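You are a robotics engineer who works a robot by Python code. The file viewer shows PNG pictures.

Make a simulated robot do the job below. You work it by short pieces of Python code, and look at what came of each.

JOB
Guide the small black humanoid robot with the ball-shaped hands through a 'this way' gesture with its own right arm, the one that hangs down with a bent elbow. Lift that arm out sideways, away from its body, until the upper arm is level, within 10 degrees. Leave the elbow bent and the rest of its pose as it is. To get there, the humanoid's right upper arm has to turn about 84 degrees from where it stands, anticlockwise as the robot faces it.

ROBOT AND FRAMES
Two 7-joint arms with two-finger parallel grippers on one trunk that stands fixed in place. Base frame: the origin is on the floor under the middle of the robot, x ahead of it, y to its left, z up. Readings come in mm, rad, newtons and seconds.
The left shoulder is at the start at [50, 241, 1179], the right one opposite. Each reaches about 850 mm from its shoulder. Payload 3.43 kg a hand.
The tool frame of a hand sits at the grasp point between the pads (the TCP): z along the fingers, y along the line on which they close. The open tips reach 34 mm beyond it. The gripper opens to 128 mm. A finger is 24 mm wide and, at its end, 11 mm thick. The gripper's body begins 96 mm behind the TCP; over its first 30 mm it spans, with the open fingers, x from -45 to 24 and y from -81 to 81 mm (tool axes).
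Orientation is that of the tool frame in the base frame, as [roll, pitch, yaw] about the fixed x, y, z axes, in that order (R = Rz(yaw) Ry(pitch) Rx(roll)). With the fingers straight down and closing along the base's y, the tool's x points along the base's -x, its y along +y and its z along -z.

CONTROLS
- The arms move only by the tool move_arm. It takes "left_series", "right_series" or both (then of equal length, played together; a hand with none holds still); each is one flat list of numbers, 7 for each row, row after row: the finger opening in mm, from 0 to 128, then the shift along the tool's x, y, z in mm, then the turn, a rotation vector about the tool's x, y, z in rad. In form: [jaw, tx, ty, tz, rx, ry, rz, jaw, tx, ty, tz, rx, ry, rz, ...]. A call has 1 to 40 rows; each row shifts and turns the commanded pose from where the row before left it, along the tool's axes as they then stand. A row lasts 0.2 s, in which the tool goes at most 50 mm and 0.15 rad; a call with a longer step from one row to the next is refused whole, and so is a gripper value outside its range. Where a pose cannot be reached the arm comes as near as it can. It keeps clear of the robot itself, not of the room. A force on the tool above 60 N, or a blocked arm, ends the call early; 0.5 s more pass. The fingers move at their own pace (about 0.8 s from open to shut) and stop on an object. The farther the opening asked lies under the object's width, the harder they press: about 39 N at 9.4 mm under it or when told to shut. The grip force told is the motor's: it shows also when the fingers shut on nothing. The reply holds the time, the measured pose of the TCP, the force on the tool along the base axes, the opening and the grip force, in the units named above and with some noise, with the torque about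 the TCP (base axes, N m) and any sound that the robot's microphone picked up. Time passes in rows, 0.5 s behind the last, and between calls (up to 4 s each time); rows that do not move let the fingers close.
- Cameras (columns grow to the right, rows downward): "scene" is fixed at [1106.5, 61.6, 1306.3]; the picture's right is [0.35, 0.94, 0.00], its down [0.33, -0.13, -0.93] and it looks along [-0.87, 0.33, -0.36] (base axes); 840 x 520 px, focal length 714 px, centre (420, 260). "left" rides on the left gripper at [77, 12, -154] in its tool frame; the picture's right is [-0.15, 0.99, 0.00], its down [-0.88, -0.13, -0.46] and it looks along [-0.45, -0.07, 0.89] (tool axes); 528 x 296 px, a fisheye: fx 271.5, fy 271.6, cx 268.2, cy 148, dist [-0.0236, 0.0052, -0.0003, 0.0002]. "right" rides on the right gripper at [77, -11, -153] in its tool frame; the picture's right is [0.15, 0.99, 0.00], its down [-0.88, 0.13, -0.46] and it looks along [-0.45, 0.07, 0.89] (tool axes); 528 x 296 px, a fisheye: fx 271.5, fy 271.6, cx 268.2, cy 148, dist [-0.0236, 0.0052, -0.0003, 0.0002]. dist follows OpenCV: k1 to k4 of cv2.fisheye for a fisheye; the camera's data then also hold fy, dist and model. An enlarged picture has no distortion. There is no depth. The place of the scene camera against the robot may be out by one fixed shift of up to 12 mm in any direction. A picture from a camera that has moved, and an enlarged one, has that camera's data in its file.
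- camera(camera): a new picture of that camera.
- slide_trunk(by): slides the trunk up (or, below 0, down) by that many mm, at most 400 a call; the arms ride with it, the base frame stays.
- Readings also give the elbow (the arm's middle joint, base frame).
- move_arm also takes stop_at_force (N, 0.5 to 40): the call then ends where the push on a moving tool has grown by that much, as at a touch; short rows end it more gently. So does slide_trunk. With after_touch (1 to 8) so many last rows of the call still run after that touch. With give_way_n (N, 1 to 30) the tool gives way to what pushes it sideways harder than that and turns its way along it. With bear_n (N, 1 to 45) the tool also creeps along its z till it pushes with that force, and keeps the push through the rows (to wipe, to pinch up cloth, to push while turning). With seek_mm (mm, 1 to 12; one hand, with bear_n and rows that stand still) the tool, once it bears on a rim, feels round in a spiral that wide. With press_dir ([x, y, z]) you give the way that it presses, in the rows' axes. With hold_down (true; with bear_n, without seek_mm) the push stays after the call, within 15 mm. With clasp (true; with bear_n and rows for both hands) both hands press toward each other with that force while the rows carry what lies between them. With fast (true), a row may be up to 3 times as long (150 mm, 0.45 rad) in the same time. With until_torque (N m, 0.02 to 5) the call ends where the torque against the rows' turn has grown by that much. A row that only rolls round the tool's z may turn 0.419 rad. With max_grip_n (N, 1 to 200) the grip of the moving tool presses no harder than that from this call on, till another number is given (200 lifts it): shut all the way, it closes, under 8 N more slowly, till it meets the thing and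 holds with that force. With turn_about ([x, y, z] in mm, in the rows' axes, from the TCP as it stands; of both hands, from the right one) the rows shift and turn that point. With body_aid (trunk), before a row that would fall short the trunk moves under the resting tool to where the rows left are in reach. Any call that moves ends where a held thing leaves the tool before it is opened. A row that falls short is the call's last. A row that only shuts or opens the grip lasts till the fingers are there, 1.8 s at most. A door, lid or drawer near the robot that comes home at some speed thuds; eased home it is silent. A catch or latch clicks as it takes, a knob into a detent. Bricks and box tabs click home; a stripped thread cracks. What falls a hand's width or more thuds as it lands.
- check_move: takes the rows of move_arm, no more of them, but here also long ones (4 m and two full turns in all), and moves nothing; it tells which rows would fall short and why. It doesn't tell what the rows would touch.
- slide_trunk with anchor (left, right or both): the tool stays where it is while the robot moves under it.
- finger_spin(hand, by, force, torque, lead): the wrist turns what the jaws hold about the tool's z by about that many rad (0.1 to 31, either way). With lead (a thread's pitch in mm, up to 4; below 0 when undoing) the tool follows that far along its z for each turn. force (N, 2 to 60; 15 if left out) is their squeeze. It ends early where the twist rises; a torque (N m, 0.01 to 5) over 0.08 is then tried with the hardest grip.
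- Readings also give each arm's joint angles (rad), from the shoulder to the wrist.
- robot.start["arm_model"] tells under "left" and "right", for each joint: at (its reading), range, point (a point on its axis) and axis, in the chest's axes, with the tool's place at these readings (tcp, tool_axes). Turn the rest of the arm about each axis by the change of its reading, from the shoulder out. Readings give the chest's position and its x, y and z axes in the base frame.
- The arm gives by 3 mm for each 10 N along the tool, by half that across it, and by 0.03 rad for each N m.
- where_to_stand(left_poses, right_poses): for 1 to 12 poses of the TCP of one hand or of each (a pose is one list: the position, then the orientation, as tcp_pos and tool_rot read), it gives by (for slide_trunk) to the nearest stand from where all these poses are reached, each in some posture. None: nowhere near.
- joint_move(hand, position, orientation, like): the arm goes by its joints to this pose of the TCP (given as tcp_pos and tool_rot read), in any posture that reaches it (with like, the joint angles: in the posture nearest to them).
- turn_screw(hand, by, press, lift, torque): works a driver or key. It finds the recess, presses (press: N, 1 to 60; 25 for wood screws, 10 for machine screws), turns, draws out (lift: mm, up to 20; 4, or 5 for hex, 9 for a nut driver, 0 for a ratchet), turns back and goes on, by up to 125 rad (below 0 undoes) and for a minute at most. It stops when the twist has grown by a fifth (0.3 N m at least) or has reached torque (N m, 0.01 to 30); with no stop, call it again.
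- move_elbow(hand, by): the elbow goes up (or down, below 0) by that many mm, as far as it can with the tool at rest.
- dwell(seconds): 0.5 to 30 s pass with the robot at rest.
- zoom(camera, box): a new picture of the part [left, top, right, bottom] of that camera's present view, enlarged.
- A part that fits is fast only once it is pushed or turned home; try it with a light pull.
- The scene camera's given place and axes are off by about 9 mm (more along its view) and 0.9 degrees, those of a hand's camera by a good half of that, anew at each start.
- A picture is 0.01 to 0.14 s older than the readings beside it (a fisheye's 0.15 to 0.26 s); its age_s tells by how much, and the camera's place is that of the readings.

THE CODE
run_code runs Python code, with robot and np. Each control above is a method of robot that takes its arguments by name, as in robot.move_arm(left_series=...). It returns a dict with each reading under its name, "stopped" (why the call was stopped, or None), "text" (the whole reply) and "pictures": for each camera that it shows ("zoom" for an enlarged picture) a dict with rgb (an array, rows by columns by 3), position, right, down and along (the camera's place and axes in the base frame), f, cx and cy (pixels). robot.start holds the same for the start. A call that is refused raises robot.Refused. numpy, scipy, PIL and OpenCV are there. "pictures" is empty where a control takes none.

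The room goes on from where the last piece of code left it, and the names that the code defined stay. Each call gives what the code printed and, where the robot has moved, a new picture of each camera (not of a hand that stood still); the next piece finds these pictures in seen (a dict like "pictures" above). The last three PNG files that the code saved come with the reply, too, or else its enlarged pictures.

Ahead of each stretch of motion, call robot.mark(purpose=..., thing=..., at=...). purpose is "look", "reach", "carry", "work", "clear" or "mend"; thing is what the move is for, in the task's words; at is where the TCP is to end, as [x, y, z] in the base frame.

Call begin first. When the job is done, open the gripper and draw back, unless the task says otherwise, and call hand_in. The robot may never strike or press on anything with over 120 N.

Request:
begin()

```text
The code runs in /workdir/runs/start0.
t: 0.0
left_tcp_pos: [381.4, 409.6, 1146.1]
left_tool_rot: [3.14, 0.002, -3.14]
left_ft_force: [0.7, 0.9, 0.3]
left_torque: [-0.02, -0.01, -0.04]
left_grip_width: 128.0
left_grasp_force: 0.0
left_joint angles: [-0.134, 2.185, 0.332, 1.74, 2.197, -1.609, 0.33]
left_elbow: [92.4, 489.8, 1357.0]
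right_tcp_pos: [437.5, 48.4, 1123.1]
right_tool_rot: [-3.141, 0.0, 3.14]
right_ft_force: [0.5, -0.4, 0.3]
right_torque: [0.03, 0.0, 0.02]
right_grip_width: 128.0
right_grasp_force: 0.0
right_joint angles: [1.997, 0.024, -1.559, 1.264, -1.169, 1.716, -1.871]
right_elbow: [335.4, -231.7, 1307.8]
trunk travel left (down, up): [-350.0, 51.0]
chest position: [-0.7, -0.5, 1178.3]
chest axes: [[1.0, 0.0004, 0.0], [-0.0004, 1.0, 0.0], [0.0, 0.0, 1.0]]
at 0 s; pictures: scene, right, left
```

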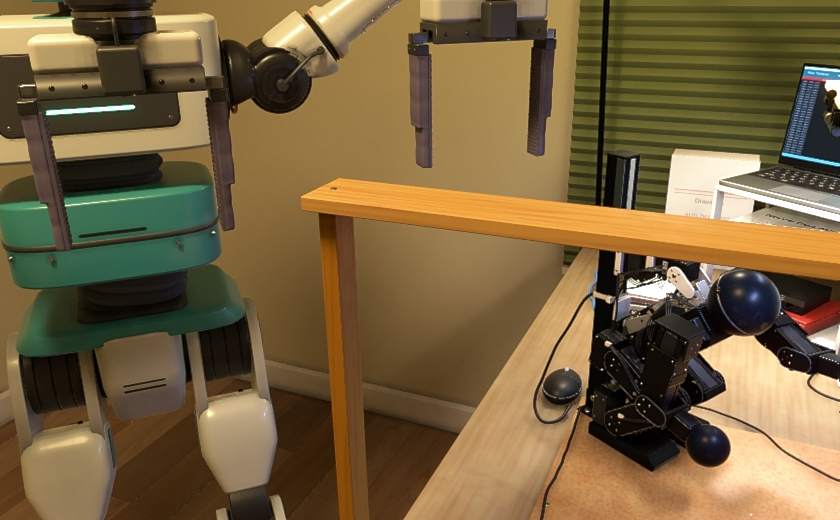

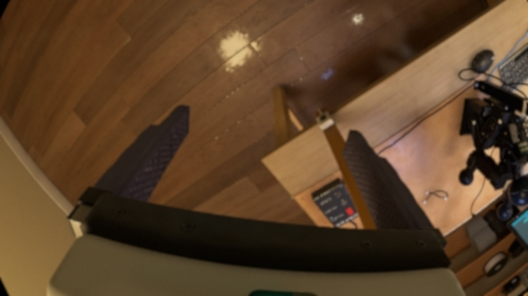

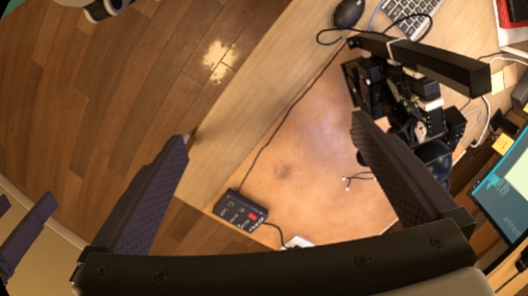

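```python
import numpy as np
from PIL import Image
print(robot.start.keys())
for k,v in robot.start['pictures'].items():
    print(k,{a:(b if a!='rgb' else b.shape) for a,b in v.items()})
print(robot.start['arm_model'])
z=robot.zoom(camera='scene',box=[560,230,840,490])
print(z['text'])
print({a:(b if a!='rgb' else b.shape) for a,b in z['pictures']['zoom'].items()})
Image.fromarray(z['pictures']['zoom']['rgb']).save('z1.png')
z2=robot.zoom(camera='left',box=[320,10,500,210])
Image.fromarray(z2['pictures']['zoom']['rgb']).save('z2.png')
z3=robot.zoom(camera='right',box=[420,50,528,230])
Image.fromarray(z3['pictures']['zoom']['rgb']).save('z3.png')
```

```text
dict_keys(['stopped', 'text', 't', 'left_tcp_pos', 'left_tool_rot', 'left_ft_force', 'left_torque', 'left_grip_width', 'left_grasp_force', 'left_joint angles', 'left_elbow', 'right_tcp_pos', 'right_tool_rot', 'right_ft_force', 'right_torque', 'right_grip_width', 'right_grasp_force', 'right_joint angles', 'right_elbow', 'trunk travel left (down, up)', 'chest position', 'chest axes', 'pictures', 'arm_model'])
scene {'position': array([1106.5,   61.6, 1306.3]), 'right': array([0.3507, 0.9365, 0.    ]), 'down': array([ 0.3342, -0.1252, -0.9341]), 'along': array([-0.8748,  0.3276, -0.3569]), 'f': 714.3, 'cx': 420.0, 'cy': 260.0, 'age_s': 0.106, 'rgb': (520, 840, 3)}
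right {'position': array([ 361.3,   37.1, 1274.7]), 'right': array([-0.1457,  0.9894, -0.0014]), 'down': array([0.8798, 0.1302, 0.4572]), 'along': array([ 0.4526,  0.0654, -0.8894]), 'f': 271.5, 'cx': 268.2, 'cy': 148.0, 'fy': 271.6, 'dist': array([-0.0236,  0.0052, -0.0003,  0.0002]), 'model': 'fisheye', 'age_s': 0.19, 'rgb': (296, 528, 3)}
left {'position': array([ 305. ,  421.5, 1299.2]), 'right': array([ 1.439e-01,  9.896e-01, -6.000e-04]), 'down': array([ 0.8802, -0.1277,  0.4571]), 'along': array([ 0.4523, -0.0662, -0.8894]), 'f': 271.5, 'cx': 268.2, 'cy': 148.0, 'fy': 271.6, 'dist': array([-0.0236,  0.0052, -0.0003,  0.0002]), 'model': 'fisheye', 'age_s': 0.167, 'rgb': (296, 528, 3)}
{'left': {'at': [-0.13404, 2.18463, 0.33161, 1.73957, 2.19719, -1.60919, 0.32917], 'range': [[-1.15192, 2.96706], [-0.40143, 2.56563], [-2.56563, 2.56563], [0.03491, 2.51327], [-2.86234, 2.86234], [-2.00713, 2.00713], [-3.00197, 3.00197]], 'point': [[50.0, 176.7, 0.0], [50.0, 241.1, 0.0], [57.2, 317.2, 53.1], [93.3, 490.8, 179.7], [188.9, 475.4, 195.2], [381.9, 409.7, 203.3], [381.9, 409.6, 148.3]], 'axis': [[0.0, -1.0, 0.0], [0.991, 0.0, -0.1337], [-0.077, -0.8175, -0.5708], [0.2194, 0.5446, -0.8095], [-0.9458, 0.3222, -0.0396], [-0.3224, -0.9466, 0.0001], [-0.001, 0.0005, 1.0]], 'slides': [False, False, False, False, False, False, False], 'tcp': [382.1, 409.5, -32.7], 'tool_axes': [[-1.0, -0.0009, -0.001], [-0.0009, 1.0, -0.0005], [0.001, -0.0005, -1.0]]}, 'right': {'at': [1.99648, 0.02356, -1.55928, 1.26292, -1.1692, 1.71583, -1.87029], 'range': [[-1.15192, 2.96706], [-0.40143, 2.56563], [-2.56563, 2.56563], [0.03491, 2.51327], [-2.86234, 2.86234], [-2.00713, 2.00713], [-3.00197, 3.00197]], 'point': [[50.0, -176.8, 0.0], [50.0, -241.2, 0.0], [134.7, -243.3, 38.4], [332.6, -228.5, 128.4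], [377.9, -144.2, 150.0], [437.4, 48.7, 179.4], [437.4, 48.6, 124.4]], 'axis': [[0.0, -1.0, 0.0], [0.4129, 0.0, -0.9108], [0.9105, -0.0236, 0.4128], [-0.4131, -0.0115, 0.9106], [0.2919, 0.9455, 0.1444], [-0.9555, 0.295, -0.0004], [0.0004, -0.0003, -1.0]], 'slides': [False, False, False, False, False, False, False], 'tcp': [437.5, 48.6, -56.6], 'tool_axes': [[-1.0, -0.0001, -0.0004], [-0.0001, 1.0, -0.0003], [0.0004, -0.0003, -1.0]]}}
2.00 times; it has an f, cx and cy of its own
{'position': array([1106.5,   61.6, 1306.3]), 'right': array([0.3507, 0.9365, 0.    ]), 'down': array([ 0.3342, -0.1252, -0.9341]), 'along': array([-0.8748,  0.3276, -0.3569]), 'f': 1428.7, 'cx': 0.0, 'cy': 60.0, 'age_s': 0.106, 'rgb': (520, 840, 3)}
at 0 s; pictures: z1.png, z2.png, z3.png
```

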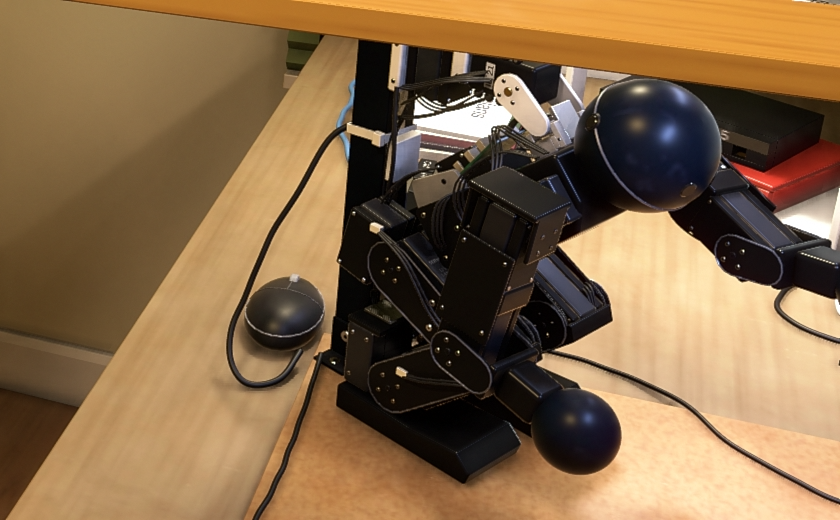

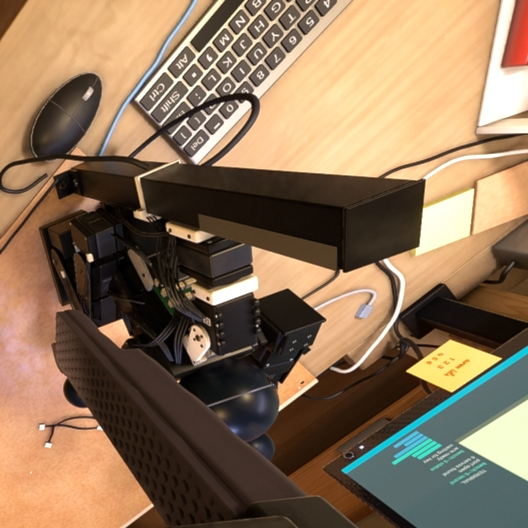

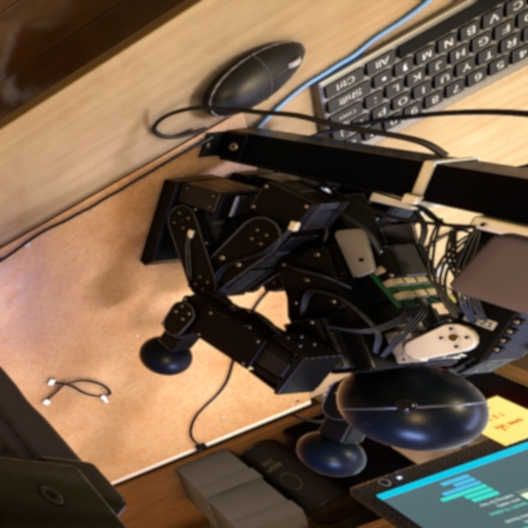

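```python
import cv2
P0=robot.start['pictures']
def save(img,name,s=1):
    im=Image.fromarray(img)
    if s!=1: im=im.resize((int(im.width*s),int(im.height*s)),Image.LANCZOS)
    im.save(name)
def gam(img,g=0.55):
    return (255*(img/255.)**g).astype(np.uint8)
save(P0['right']['rgb'],'r.png',2.5)
save(P0['left']['rgb'],'l.png',2.5)
zs=robot.zoom(camera='scene',box=[600,290,780,480])['pictures']['zoom']
print({a:(b if a!='rgb' else b.shape) for a,b in zs.items()})
save(gam(zs['rgb']),'zs.png',1.6)
```

```text
{'position': array([1106.5,   61.6, 1306.3]), 'right': array([0.3507, 0.9365, 0.    ]), 'down': array([ 0.3342, -0.1252, -0.9341]), 'along': array([-0.8748,  0.3276, -0.3569]), 'f': 1955.0, 'cx': -309.5, 'cy': -82.1, 'age_s': 0.106, 'rgb': (520, 840, 3)}
at 0 s; pictures: r.png, l.png, zs.png
```

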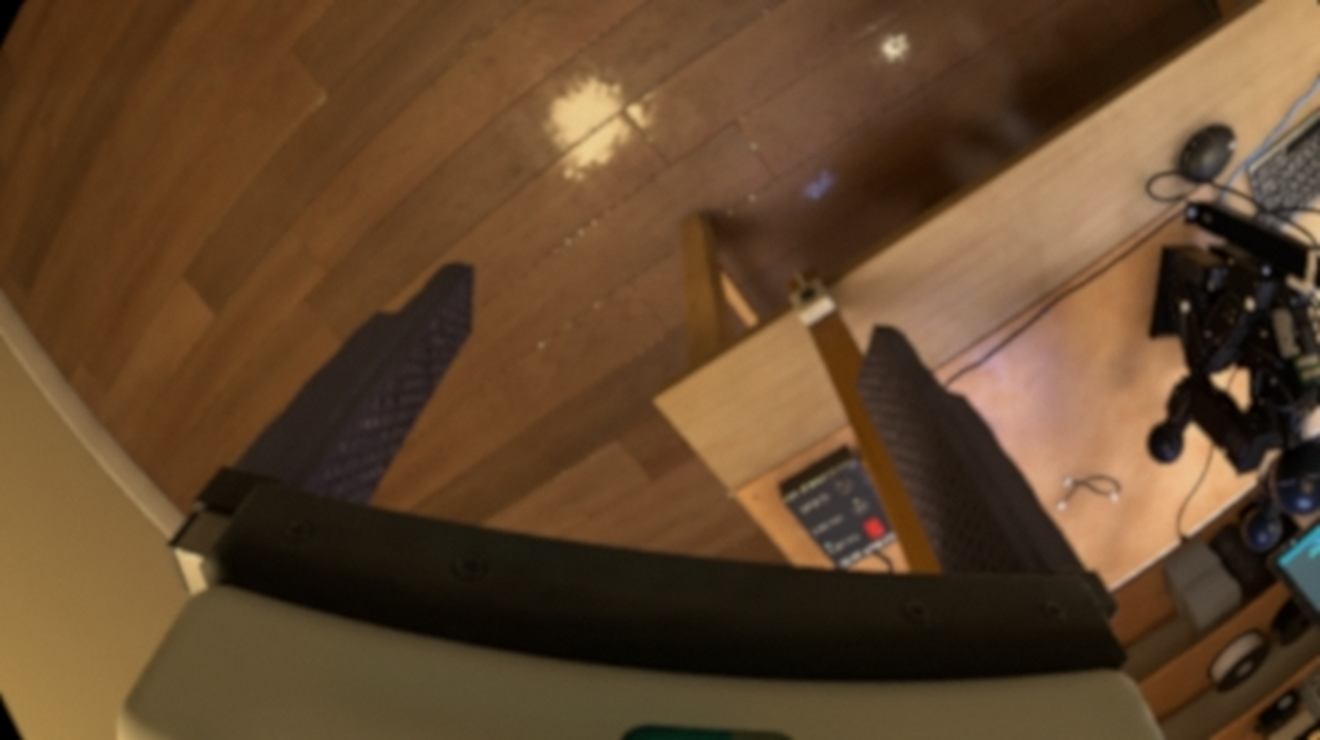

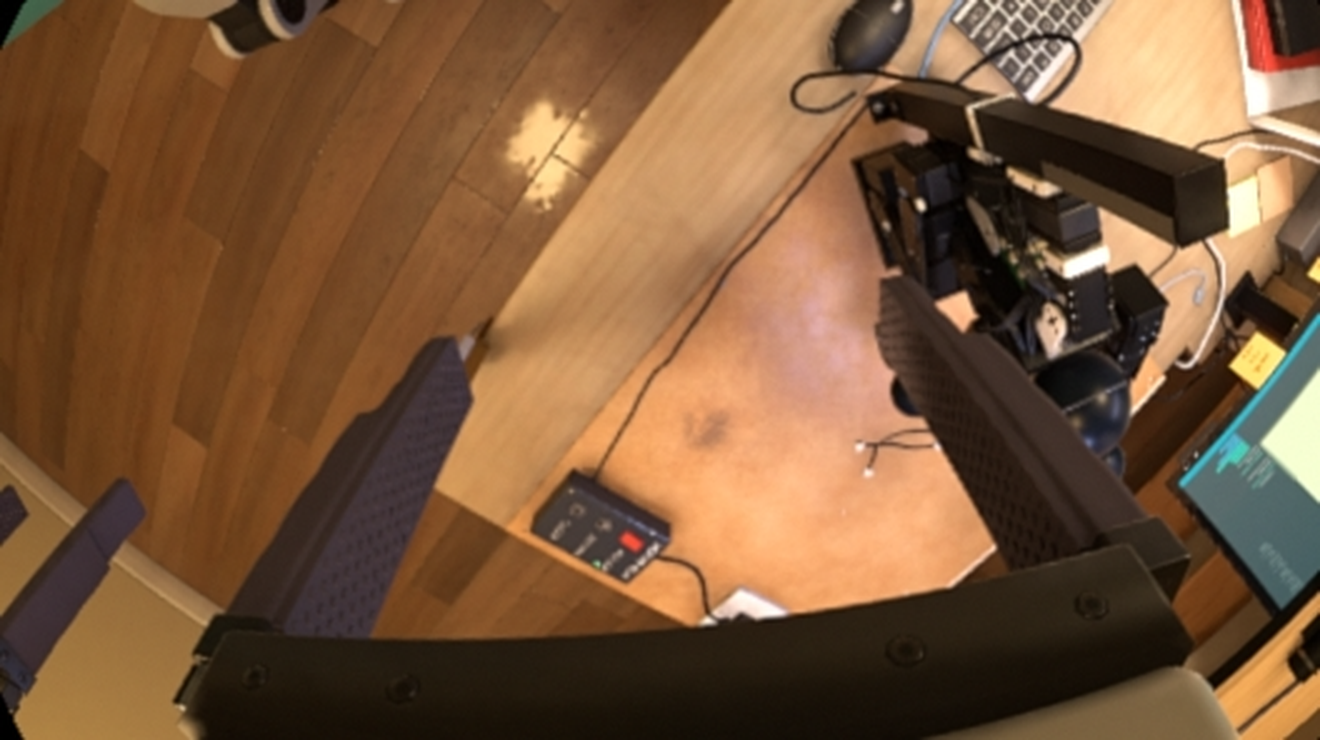

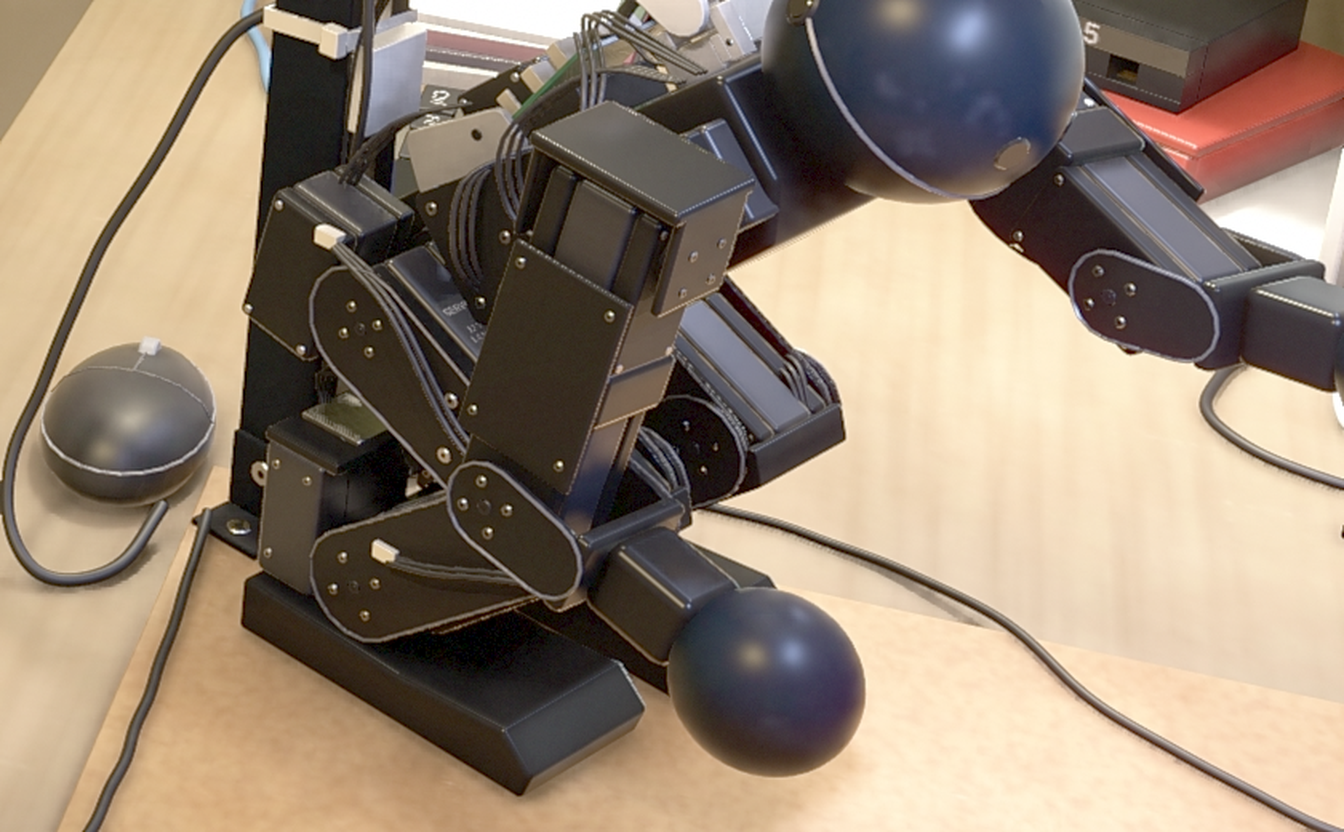

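```python
def ray(c,u,v):
    if c.get('model')=='fisheye':
        K=np.array([[c['f'],0,c['cx']],[0,c['fy'],c['cy']],[0,0,1.]])
        xd=(u-c['cx'])/c['f']; yd=(v-c['cy'])/c['fy']
        td=np.hypot(xd,yd); th=td
        k=c['dist']
        for _ in range(20):
            th=td/(1+k[0]*th**2+k[1]*th**4+k[2]*th**6+k[3]*th**8)
        s=np.sin(th)/max(td,1e-9)
        d=np.array([xd*s,yd*s,np.cos(th)])
    else:
        d=np.array([(u-c['cx'])/c['f'],(v-c['cy'])/c['f'],1.])
    w=d[0]*np.array(c['right'])+d[1]*np.array(c['down'])+d[2]*np.array(c['along'])
    return np.array(c['position'],float),w/np.linalg.norm(w)
def proj(c,p):
    q=np.array(p,float)-np.array(c['position'])
    x,y,z=q@c['right'],q@c['down'],q@c['along']
    if c.get('model')=='fisheye':
        r=np.hypot(x,y); th=np.arctan2(r,z); k=c['dist']
        td=th*(1+k[0]*th**2+k[1]*th**4+k[2]*th**6+k[3]*th**8)
        return np.array([c['cx']+c['f']*td*x/r,c['cy']+c['fy']*td*y/r])
    return np.array([c['cx']+c['f']*x/z,c['cy']+c['f']*y/z])
def tri(*obs):
    A=np.zeros((3,3));b=np.zeros(3);rs=[]
    for c,u,v in obs:
        o,d=ray(c,u,v);M=np.eye(3)-np.outer(d,d);A+=M;b+=M@o;rs.append((o,d))
    p=np.linalg.solve(A,b)
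    return p.round(1),[round(float(np.linalg.norm(np.cross(p-o,d))),1) for o,d in rs]
def atz(c,u,v,z):
    o,d=ray(c,u,v);return (o+d*(z-o[2])/d[2]).round(1)
print('ball',tri((zs,767/1.6,682/1.6),(P0['right'],1165/2.5,441/2.5)))
print('mouse',tri((P0['scene'],562,385),(P0['right'],1206/2.5,152/2.5),(P0['left'],870/2.5,30/2.5)))
zr=robot.zoom(camera='right',box=[452,120,528,200])['pictures']['zoom']
print({a:(b if a!='rgb' else b.shape) for a,b in zr.items()})
save(gam(zr['rgb']),'zr.png',2)
zl=robot.zoom(camera='left',box=[340,50,470,190])['pictures']['zoom']
save(gam(zl['rgb']),'zl.png',2)
zs2=robot.zoom(camera='scene',box=[635,305,735,425])['pictures']['zoom']
save(gam(zs2['rgb']),'zs2.png',1.6)
```

```text
ball (array([599.2, 583.3, 827.5]), [10.3, 10.3])
mouse (array([308.3, 583. , 740.7]), [10.0, 13.6, 5.1])
{'position': array([ 361.3,   37.1, 1274.7]), 'right': array([-0.1457,  0.9894, -0.0014]), 'down': array([0.8798, 0.1302, 0.4572]), 'along': array([ 0.4526,  0.0654, -0.8894]), 'f': 763.4, 'cx': -623.1, 'cy': 209.7, 'age_s': 0.19, 'rgb': (528, 528, 3)}
at 0 s; pictures: zr.png, zl.png, zs2.png
```

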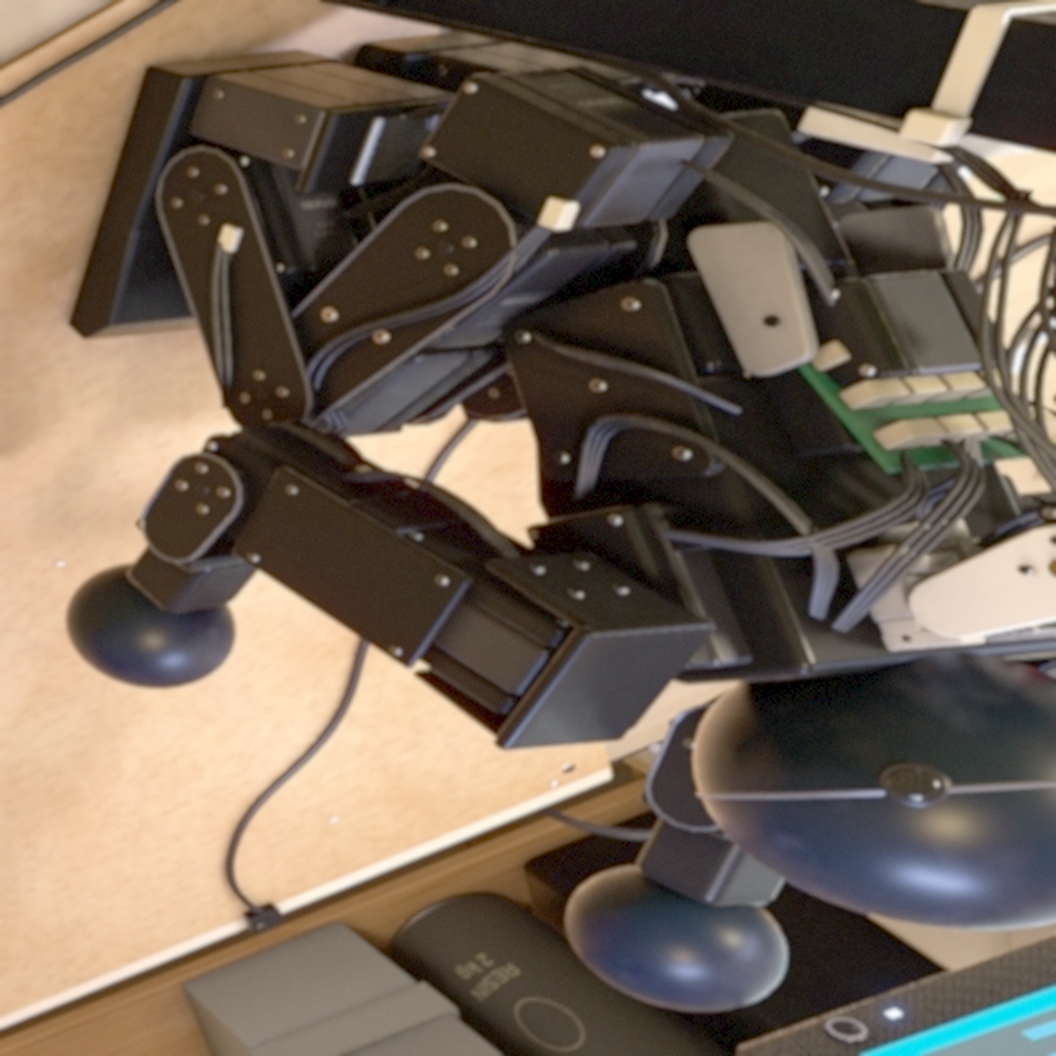

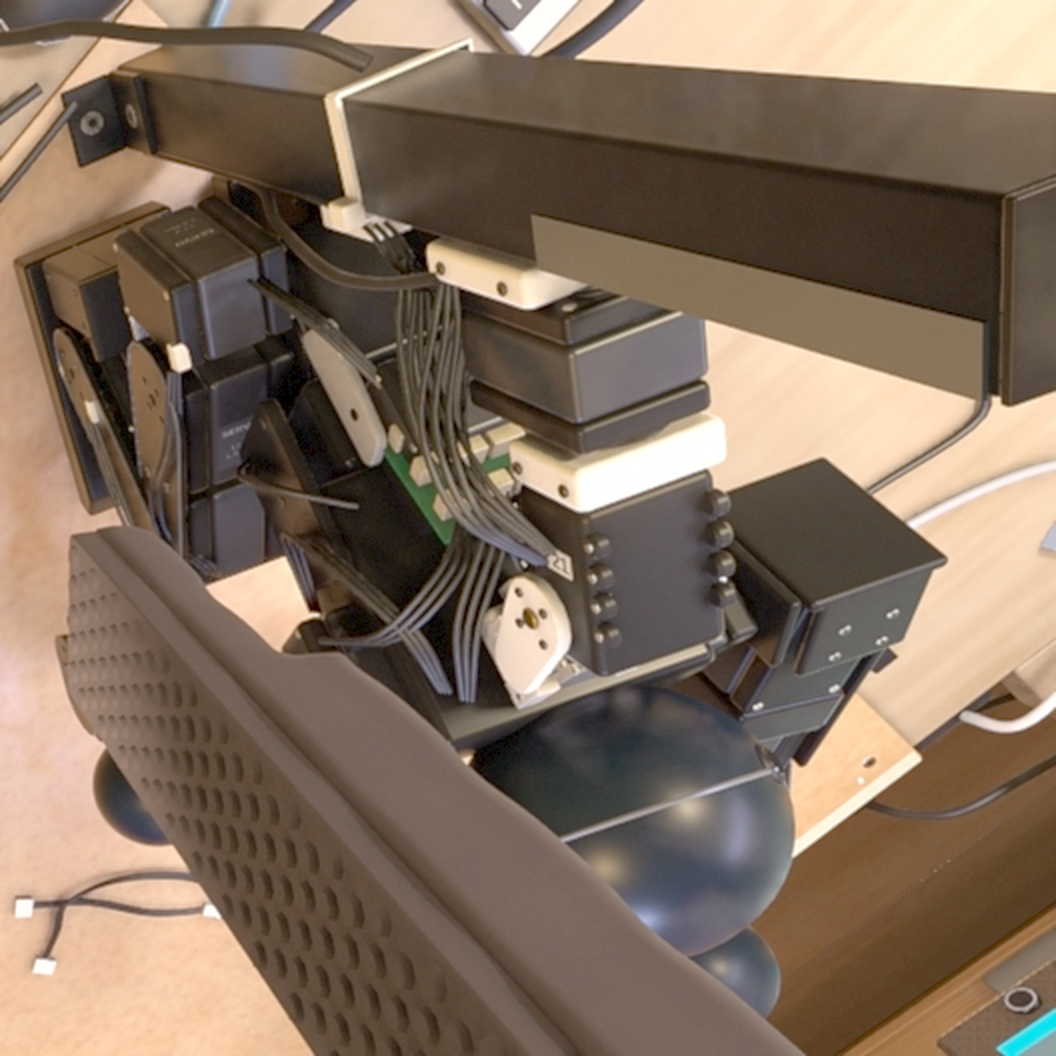

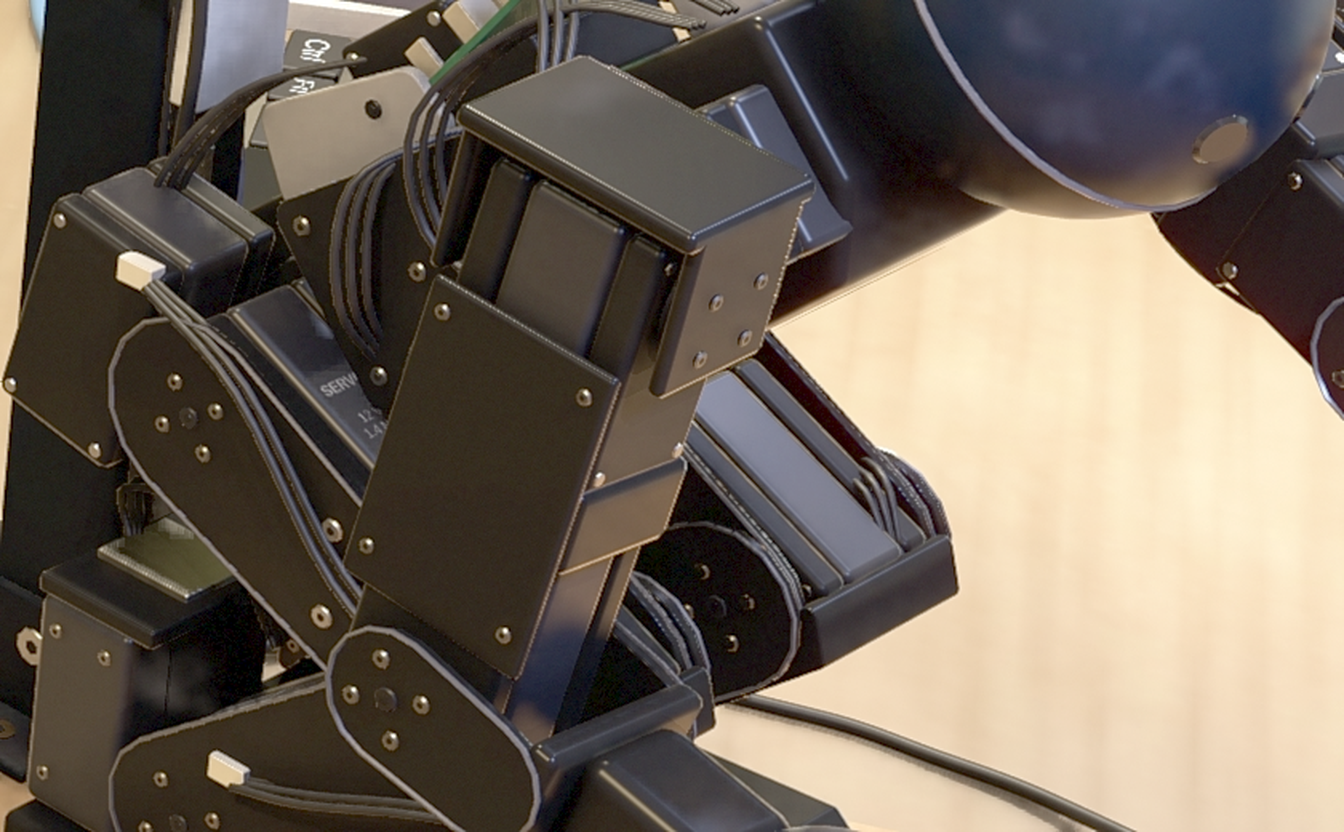

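```python
from scipy.optimize import least_squares
from scipy.spatial.transform import Rotation as Rot
a=1.6;b=2.
C={'s':zs2,'S':zs,'r':zr,'l':zl}
SC={'s':1.6,'S':1.6,'r':2,'l':2}
G={'s':'scene','S':'scene','r':'right','l':'left'}
pts={
'pl_tb':{'s':(442,311),'r':(442,580)},
'pl_tf':{'s':(584,397),'r':(397,653)},
'pl_bb':{'s':(366,545),'r':(292,489)},
'pl_bf':{'s':(503,635),'r':(254,558)},
'elb':{'s':(385,699),'r':(204,490)},
'sh_ob':{'s':(457,113),'r':(573,625)},
'sh_of':{'s':(692,243),'r':(500,744)},
'sh_ib':{'s':(583,57),'r':(710,625)},
'hip':{'s':(188,418),'r':(446,249),'l':(152,398)},
'hipcon':{'s':(140,270),'r':(557,213),'l':(178,356)},
'hole':{'s':(373,108),'r':(771,320),'l':(353,413)},
'hs1':{'s':(60,219),'r':(597,151)},
'hs2':{'s':(10,384),'r':(471,88),'l':(120,249)},
'hs3':{'s':(95,450),'r':(429,152)},
'shincon':{'s':(228,768),'r':(230,238),'l':(93,410)},
'postscrew':{'S':(238,527),'l':(92,122)},
'ball':{'S':(767,682),'r':(151,626)},
'zip':{'S':(338,38),'r':(935,127),'l':(343,213)},
'toe':{'S':(520,793),'r':(72,322)},
'heel':{'S':(243,623),'r':(148,68),'l':(16,260)},
}
def adj(c,x):
    R=Rot.from_rotvec(x[3:6]).as_matrix()
    d=dict(c);d['position']=np.array(c['position'])+x[:3]
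    for k in('right','down','along'): d[k]=R@np.array(c[k])
    return d
def px(k,uv): return (np.array(uv)+0.5)/SC[k]-0.5
names=list(pts)
X0=[tri(*[(C[k],*px(k,uv)) for k,uv in pts[n].items()]) for n in names]
for n,x in zip(names,X0): print(n,x)
gi={'scene':0,'right':1,'left':2}
def res(x):
    r=[]
    for g,i in gi.items():
        s=(6,0.009) if g=='scene' else (3,0.006)
        r+=list(x[6*i:6*i+3]/s[0])+list(x[6*i+3:6*i+6]/s[1])
    cc={k:adj(C[k],x[6*gi[G[k]]:6*gi[G[k]]+6]) for k in C}
    for j,n in enumerate(names):
        p=x[18+3*j:21+3*j]
        for k,uv in pts[n].items(): r+=list((proj(cc[k],p)-px(k,uv))/1.5)
    return np.array(r)
sol=least_squares(res,np.r_[np.zeros(18),np.concatenate([x[0] for x in X0])],loss='soft_l1',x_scale='jac')
print(sol.x[:18].reshape(3,6).round(4),sol.cost)
W={n:sol.x[18+3*j:21+3*j] for j,n in enumerate(names)}
for n in names: print(n,W[n].round(1))
print(res(sol.x)[18:].round(1))
save(gam(robot.zoom(camera='scene',box=[395,20,575,180])['pictures']['zoom']['rgb'],.8),'a.png',1.3)
save(gam(robot.zoom(camera='scene',box=[0,70,260,270])['pictures']['zoom']['rgb'],.8),'b.png',1.3)
```

```text
pl_tb (array([527.7, 551.9, 916.5]), [9.6, 9.6])
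pl_tf (array([554.3, 559.2, 913.3]), [9.4, 9.4])
pl_bb (array([523.7, 545.6, 872.4]), [9.4, 9.4])
pl_bf (array([550.2, 553. , 868.9]), [9.3, 9.3])
elb (array([536.4, 542.8, 851.4]), [9.0, 9.0])
sh_ob (array([522. , 554.2, 947.7]), [11.0, 11.0])
sh_of (array([563.7, 567.4, 942.8]), [10.1, 10.1])
sh_ib (array([515.3, 584.7, 950.2]), [10.3, 10.3])
hip (array([444.5, 571.1, 849. ]), [8.8, 11.4, 4.4])
hipcon (array([426.2, 571. , 870. ]), [9.3, 11.9, 4.2])
hole (array([440.1, 607.9, 902.6]), [9.9, 12.2, 4.1])
hs1 (array([411.9, 559.7, 876.5]), [9.8, 9.8])
hs2 (array([400.2, 564.1, 834.6]), [8.5, 11.8, 4.6])
hs3 (array([424.8, 563.1, 834.2]), [9.5, 9.5])
shincon (array([464.7, 572. , 786.2]), [9.1, 11.4, 4.2])
postscrew (array([371.5, 588.3, 743.2]), [2.7, 2.7])
ball (array([600.2, 582.7, 829.2]), [9.4, 9.4])
zip (array([385. , 597.1, 911.3]), [10.3, 12.6, 4.2])
toe (array([520.4, 581. , 739.3]), [9.7, 9.7])
heel (array([419.4, 558. , 736.2]), [8.7, 11.4, 4.7])
[[ 1.0471e+00  4.1081e+00 -9.3383e+00 -1.1100e-02 -7.0000e-03 -4.3000e-03]
 [-1.5273e+00 -5.6300e-01  4.3451e+00  3.2000e-03  2.3000e-03  2.4000e-03]
 [ 1.1863e+00 -2.9550e-01 -1.3181e+00  2.5000e-03 -4.0000e-03 -1.4000e-03]] 10.855331318368233
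pl_tb [529.4 563.2 902.8]
pl_tf [556.6 570.1 899.8]
pl_bb [525.4 556.9 857.7]
pl_bf [552.4 564.  854.5]
elb [538.3 553.8 836.2]
sh_ob [523.5 566.1 935.1]
sh_of [566.2 578.2 930.3]
sh_ib [516.5 596.7 937. ]
hip [447.9 578.5 836.1]
hipcon [429.4 578.5 857.3]
hole [443.4 615.9 890.5]
hs1 [410.2 573.7 859.6]
hs2 [402.6 571.5 820.8]
hs3 [423.4 576.9 816.3]
shincon [468.7 579.3 772.8]
postscrew [376.8 593.6 721.3]
ball [603.3 593.3 814.6]
zip [387.1 605.9 898.3]
toe [521.7 593.3 721. ]
heel [422.5 565.6 721. ]
[ 0.1 -0.1 -0.1 -0.1  0.2 -0.4 -0.7 -0.4 -0.   0.   0.   0.   0.1 -0.1
 -0.2 -0.1  0.2 -0.2 -0.5 -0.3 -0.4  1.   3.   1.  -0.1  0.2  0.3  0.2
  0.  -0.1 -0.1 -0.1  0.2 -0.3 -0.5 -0.5 -0.   0.1 -0.   0.1  0.2  0.3
 -0.2 -0.2  0.3 -0.1  0.1  0.1 -0.8 -0.4  0.  -0.  -0.1 -0.   0.5 -0.3
 -0.3 -0.1 -1.  -0.4  0.1 -0.2 -0.3 -0.2 -0.3  0.2  0.3  0.3  0.4  0.
 -0.3  0.1  0.4  0.1  0.1 -0.1 -0.2 -0.1 -0.7  0.6  0.2  0.   0.5  0.3
 -0.2  0.2  0.4  0.2 -0.4  0.1  0.1 -0.3  0.7  0.6]
at 0 s; pictures: a.png, b.png
```

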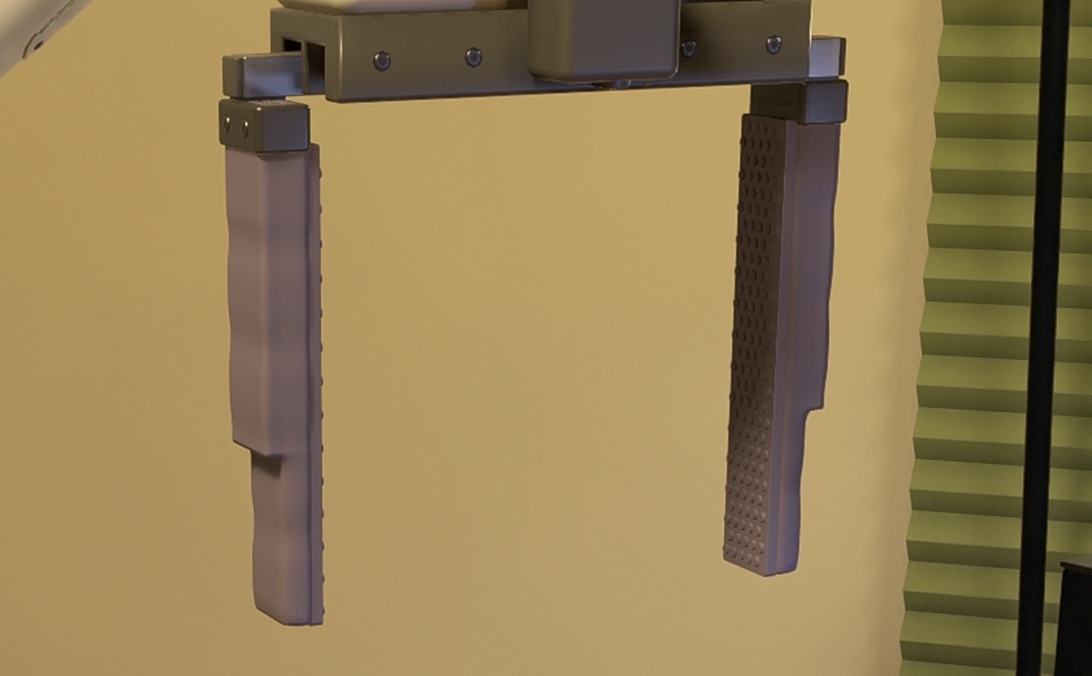

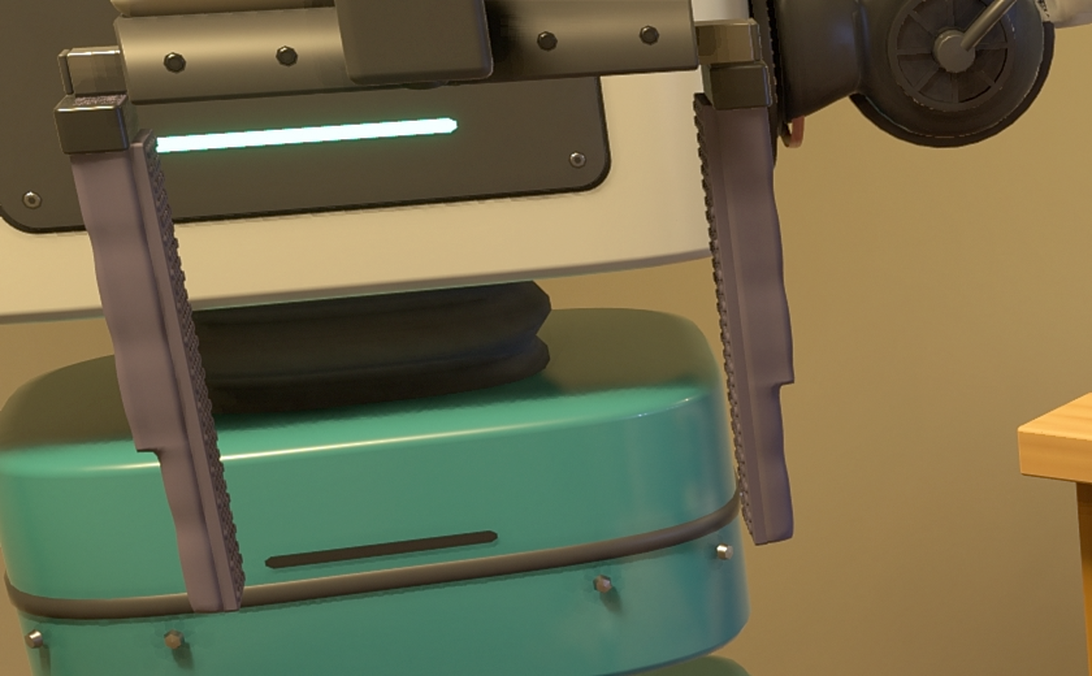

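```python
za=robot.zoom(camera='scene',box=[395,20,575,180])['pictures']['zoom']
zb=robot.zoom(camera='scene',box=[0,70,260,270])['pictures']['zoom']
C['a']=za;C['b']=zb;SC['a']=SC['b']=1.3;G['a']=G['b']='scene'
known=[('a',(767,576),(392.4,473.6,1112.1)),('a',(322,624),(392.4,345.6,1112.1)),('b',(238,610),(448.5,-15.6,1089.1)),('b',(757,545),(448.5,112.4,1089.1))]
pts['hs1']={'s':(60,219),'r':(597,151)}
def res2(x):
    r=list(res(x))
    for k,uv,p in known:
        r+=list((proj(adj(C[k],x[:6]),p)-px(k,uv))/4)
    return np.array(r)
sol2=least_squares(res2,sol.x,loss='soft_l1',x_scale='jac')
print(sol2.x[:18].reshape(3,6).round(4),sol2.cost, res2(sol2.x)[-8:].round(1), res2(sol.x)[-8:].round(1))
W={n:sol2.x[18+3*j:21+3*j] for j,n in enumerate(names)}
for n in names: print(n,W[n].round(1))
XS,XR,XL=sol2.x[:6],sol2.x[6:12],sol2.x[12:18]
cs=adj(P0['scene'],XS);cr=adj(P0['right'],XR);cl=adj(P0['left'],XL)
zt=W['toe'][2]
print('clamp',atz(cr,812/2.5,300/2.5,zt),atz(cl,470/2.5,345/2.5,zt))
print('table corner',atz(cr,655/2.5,402/2.5,zt),'edge',atz(cr,1250/2.5,5/2.5,zt),atz(cs,405,519,zt),atz(cs,570,268,zt))
print('post', tri((cs,345,400),(cr,880/2.5,470/2.5)))
for z in (950,1000,1050,1100,1150): print(z,atz(cs,335,188,z),atz(cs,839,235,z))
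save(gam(robot.zoom(camera='right',box=[280,80,440,260])['pictures']['zoom']['rgb'],.8),'a.png',1.6)
save(gam(robot.zoom(camera='left',box=[100,80,330,270])['pictures']['zoom']['rgb'],.8),'b.png',1.6)
save(gam(robot.zoom(camera='scene',box=[560,30,840,330])['pictures']['zoom']['rgb'],.8),'c.png',1.5)
```

```text
[[-6.57850e+00  2.75730e+00 -2.19410e+00 -1.59000e-02 -5.10000e-03
  -4.80000e-03]
 [-2.56270e+00 -1.35760e+00  1.16244e+01  0.00000e+00  4.00000e-03
   2.90000e-03]
 [ 1.14080e+00 -1.95120e+00  1.28500e-01 -2.70000e-03 -3.10000e-03
  -2.00000e-03]] 14.933491000837302 [-0.7  0.3  0.8  0.1  0.2 -0.5 -1.4 -0.3] [-4.4 -5.3 -2.7 -6.3 -2.2 -8.4 -4.1 -7.2]
pl_tb [525.9 556.3 911.8]
pl_tf [552.8 563.2 908.7]
pl_bb [521.8 549.9 867.1]
pl_bf [548.5 556.9 863.8]
elb [534.6 546.7 845.8]
sh_ob [520.  559.4 943.8]
sh_of [562.4 571.4 938.9]
sh_ib [513.2 589.6 945.6]
hip [444.9 571.2 845.7]
hipcon [426.6 571.3 866.8]
hole [440.5 608.4 899.5]
hs1 [407.7 566.4 869.3]
hs2 [400.2 564.1 830.9]
hs3 [420.7 569.4 826.3]
shincon [465.3 571.8 782.9]
postscrew [374.9 585.3 732.5]
ball [598.9 585.9 824. ]
zip [384.9 598.2 907.6]
toe [517.9 585.4 731.4]
heel [419.7 557.9 731.9]
clamp [550.5 191.2 731.4] [542.9 189.4 731.4]
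table corner [673.8  67.9 731.4] edge [127.3 610.1 731.4] [484.4 272.  731.4] [-96.3 849.8 731.4]
post (array([570.3, 192.9, 961.3]), [3.0, 3.0])
950 [-137.7  363.5  950. ] [400.4 975.8 950. ]
1000 [  37.1  321.3 1000. ] [ 499.2  847.1 1000. ]
1050 [ 211.8  279.  1050. ] [ 597.9  718.4 1050. ]
1100 [ 386.6  236.8 1100. ] [ 696.7  589.7 1100. ]
1150 [ 561.3  194.5 1150. ] [ 795.5  461.  1150. ]
at 0 s; pictures: a.png, b.png, c.png
```

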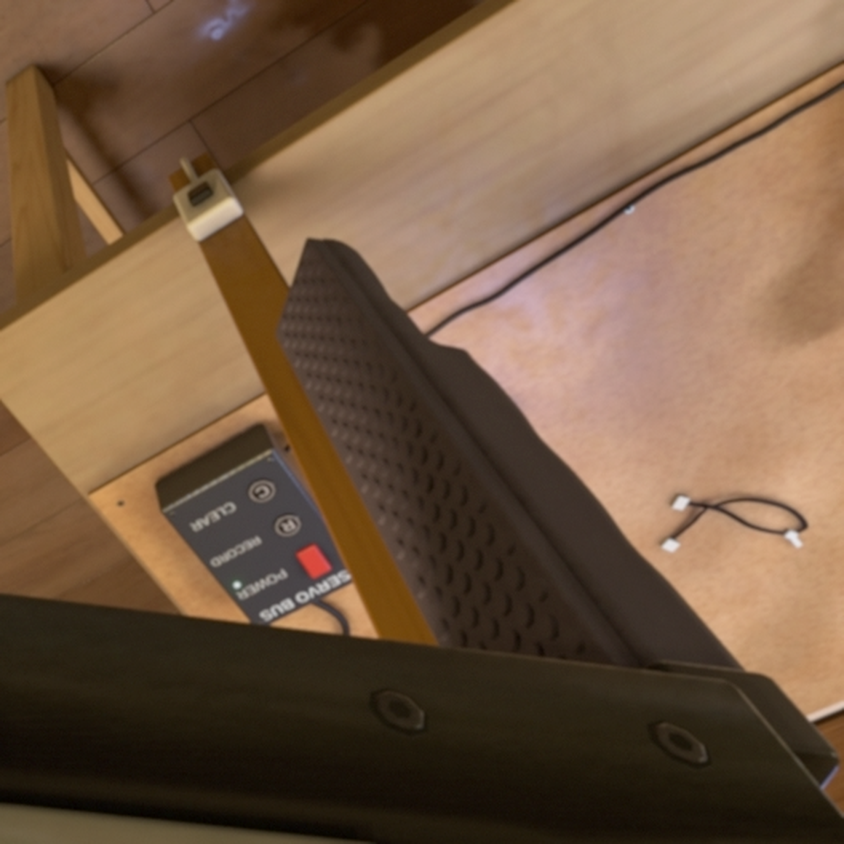

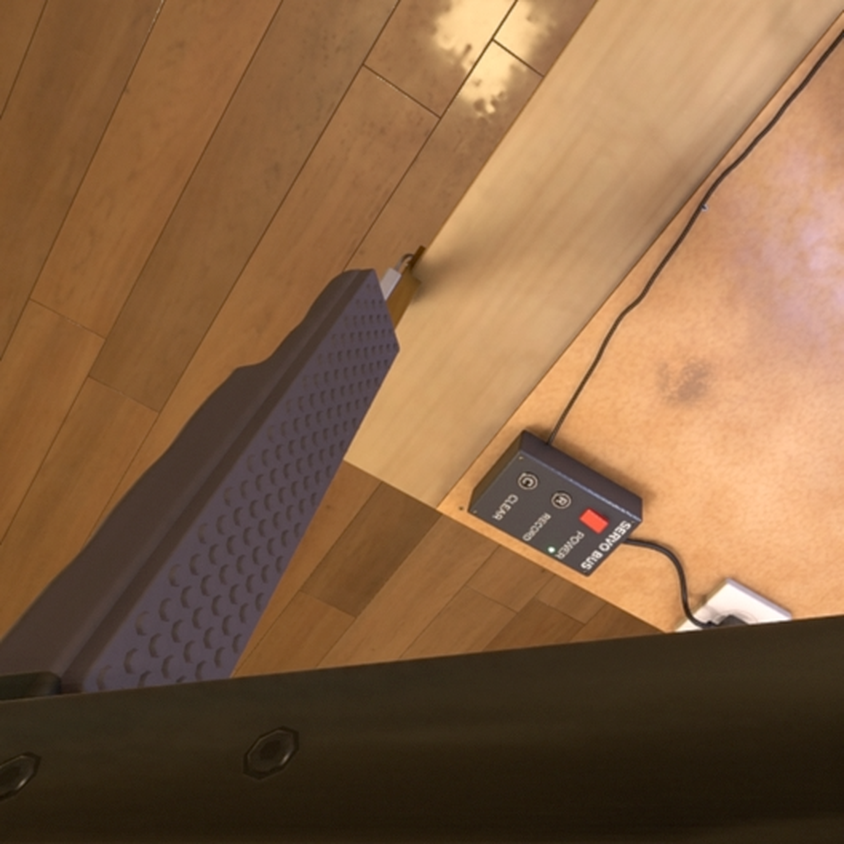

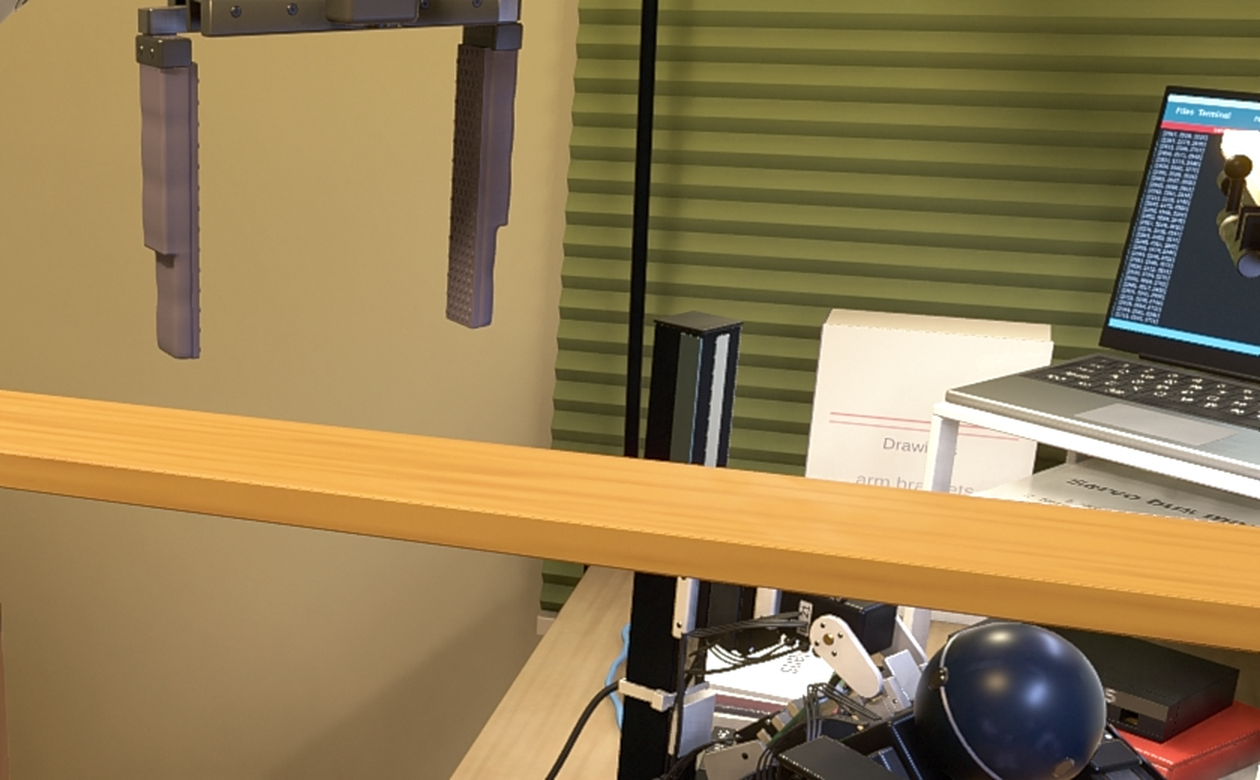

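```python
def un(v): v=np.array(v,float);return v/np.linalg.norm(v)
ax=un((W['pl_tf']-W['pl_tb'])+(W['pl_bf']-W['pl_bb'])+(W['sh_of']-W['sh_ob']))
dn=un((W['pl_bb']-W['pl_tb'])+(W['pl_bf']-W['pl_tf']));print(ax,dn,ax@dn)
dn=un(dn-ax*(ax@dn)); 
inn=np.cross(ax,dn)
if inn[1]<0: inn=-inn
print('ax',ax,'dn',dn,'in',inn)
def onplane(c,uv,p0,n):
    o,d=ray(c,*uv);return o+d*((p0-o)@n)/(d@n)
cS=adj(zs2,XS);cR=adj(zr,XR)
pf=onplane(cS,px('s',(731,320)),W['sh_of'],ax);pb=onplane(cR,px('r',(581,580)),W['sh_ob'],ax)
print(pf,pb,un(pf-pb))
S=(pf+pb)/2
B=np.array([ax,dn,inn])
for n in names: print(n,(B@(W[n]-S)).round(1))
def rpy(R): return Rot.from_matrix(R).as_euler('xyz')
def frame(z,x): z=un(z);x=un(x-z*(z@x));return np.c_[x,np.cross(z,x),z]
for sgn in (-1,1):
    R0=frame(inn,sgn*dn); p0=S+dn*42-inn*20
    poses=[list(p0-inn*60)+list(rpy(R0))]
    for th in (0,28,56,84):
        Q=Rot.from_rotvec(-ax*np.radians(th)).as_matrix()
        poses.append(list(S+Q@(p0-S))+list(rpy(Q@R0)))
    print(np.round(poses,2), Q@dn)
    print(robot.where_to_stand(left_poses=[[float(v) for v in p] for p in poses])['text'])
```

```text
[ 0.95938498  0.25875562 -0.11236546] [-0.090991   -0.13977236 -0.98599408] -0.012670605596649545
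ax [ 0.95938498  0.25875562 -0.11236546] dn [-0.07884134 -0.13650473 -0.98749709] in [-0.27085884  0.95624891 -0.11055995]
[555.52900852 587.91001217 918.65342058] [513.75615145 574.8400656  926.095914  ] [ 0.94087169  0.29438117 -0.16763113]
pl_tb [-13.7  14.6 -20.5]
pl_tf [ 14.2  14.6 -20.8]
pl_bb [-14.3  59.9 -20.5]
pl_bf [ 13.6  60.1 -20.7]
elb [ -0.4  80.4 -24.6]
sh_ob [-22.1 -17.  -19.4]
sh_of [ 22.1 -17.2 -18.9]
sh_ib [-21.1 -22.4  11.1]
hip [-80.1  84.2  23.1]
hipcon [-100.    64.7   25.7]
hole [-80.7  26.3  53.9]
hs1 [-119.7   64.5   25.9]
hs2 [-123.2  103.3   30. ]
hs3 [-101.6  105.5   30.1]
shincon [-53.3 144.5  25. ]
postscrew [-130.9  199.6   68. ]
ball [73.9 91.5 -2.2]
zip [-137.6   24.1   58.2]
toe [  6.4 189.4  29.5]
heel [-95.  200.3  29.7]
[[ 5.5300e+02  4.9914e+02  8.8974e+02 -2.3500e+00 -1.4100e+00  1.0500e+00]
 [ 5.3675e+02  5.5652e+02  8.8311e+02 -2.3500e+00 -1.4100e+00  1.0500e+00]
 [ 5.4258e+02  5.4185e+02  8.9916e+02 -2.9400e+00 -9.6000e-01  1.6700e+00]
 [ 5.4656e+02  5.3644e+02  9.2064e+02 -3.0100e+00 -4.8000e-01  1.7800e+00]
 [ 5.4774e+02  5.4155e+02  9.4253e+02 -3.0300e+00  1.0000e-02  1.8300e+00]] [ 0.26113388 -0.96527911  0.00673274]
by: None
[[ 5.5300e+02  4.9914e+02  8.8974e+02  2.3500e+00  1.4100e+00 -2.0900e+00]
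 [ 5.3675e+02  5.5652e+02  8.8311e+02  2.3500e+00  1.4100e+00 -2.0900e+00]
 [ 5.4258e+02  5.4185e+02  8.9916e+02  2.9400e+00  9.6000e-01 -1.4700e+00]
 [ 5.4656e+02  5.3644e+02  9.2064e+02  3.0100e+00  4.8000e-01 -1.3700e+00]
 [ 5.4774e+02  5.4155e+02  9.4253e+02  3.0300e+00 -1.0000e-02 -1.3100e+00]] [ 0.26113388 -0.96527911  0.00673274]
by: None
at 0 s; pictures: scene
```

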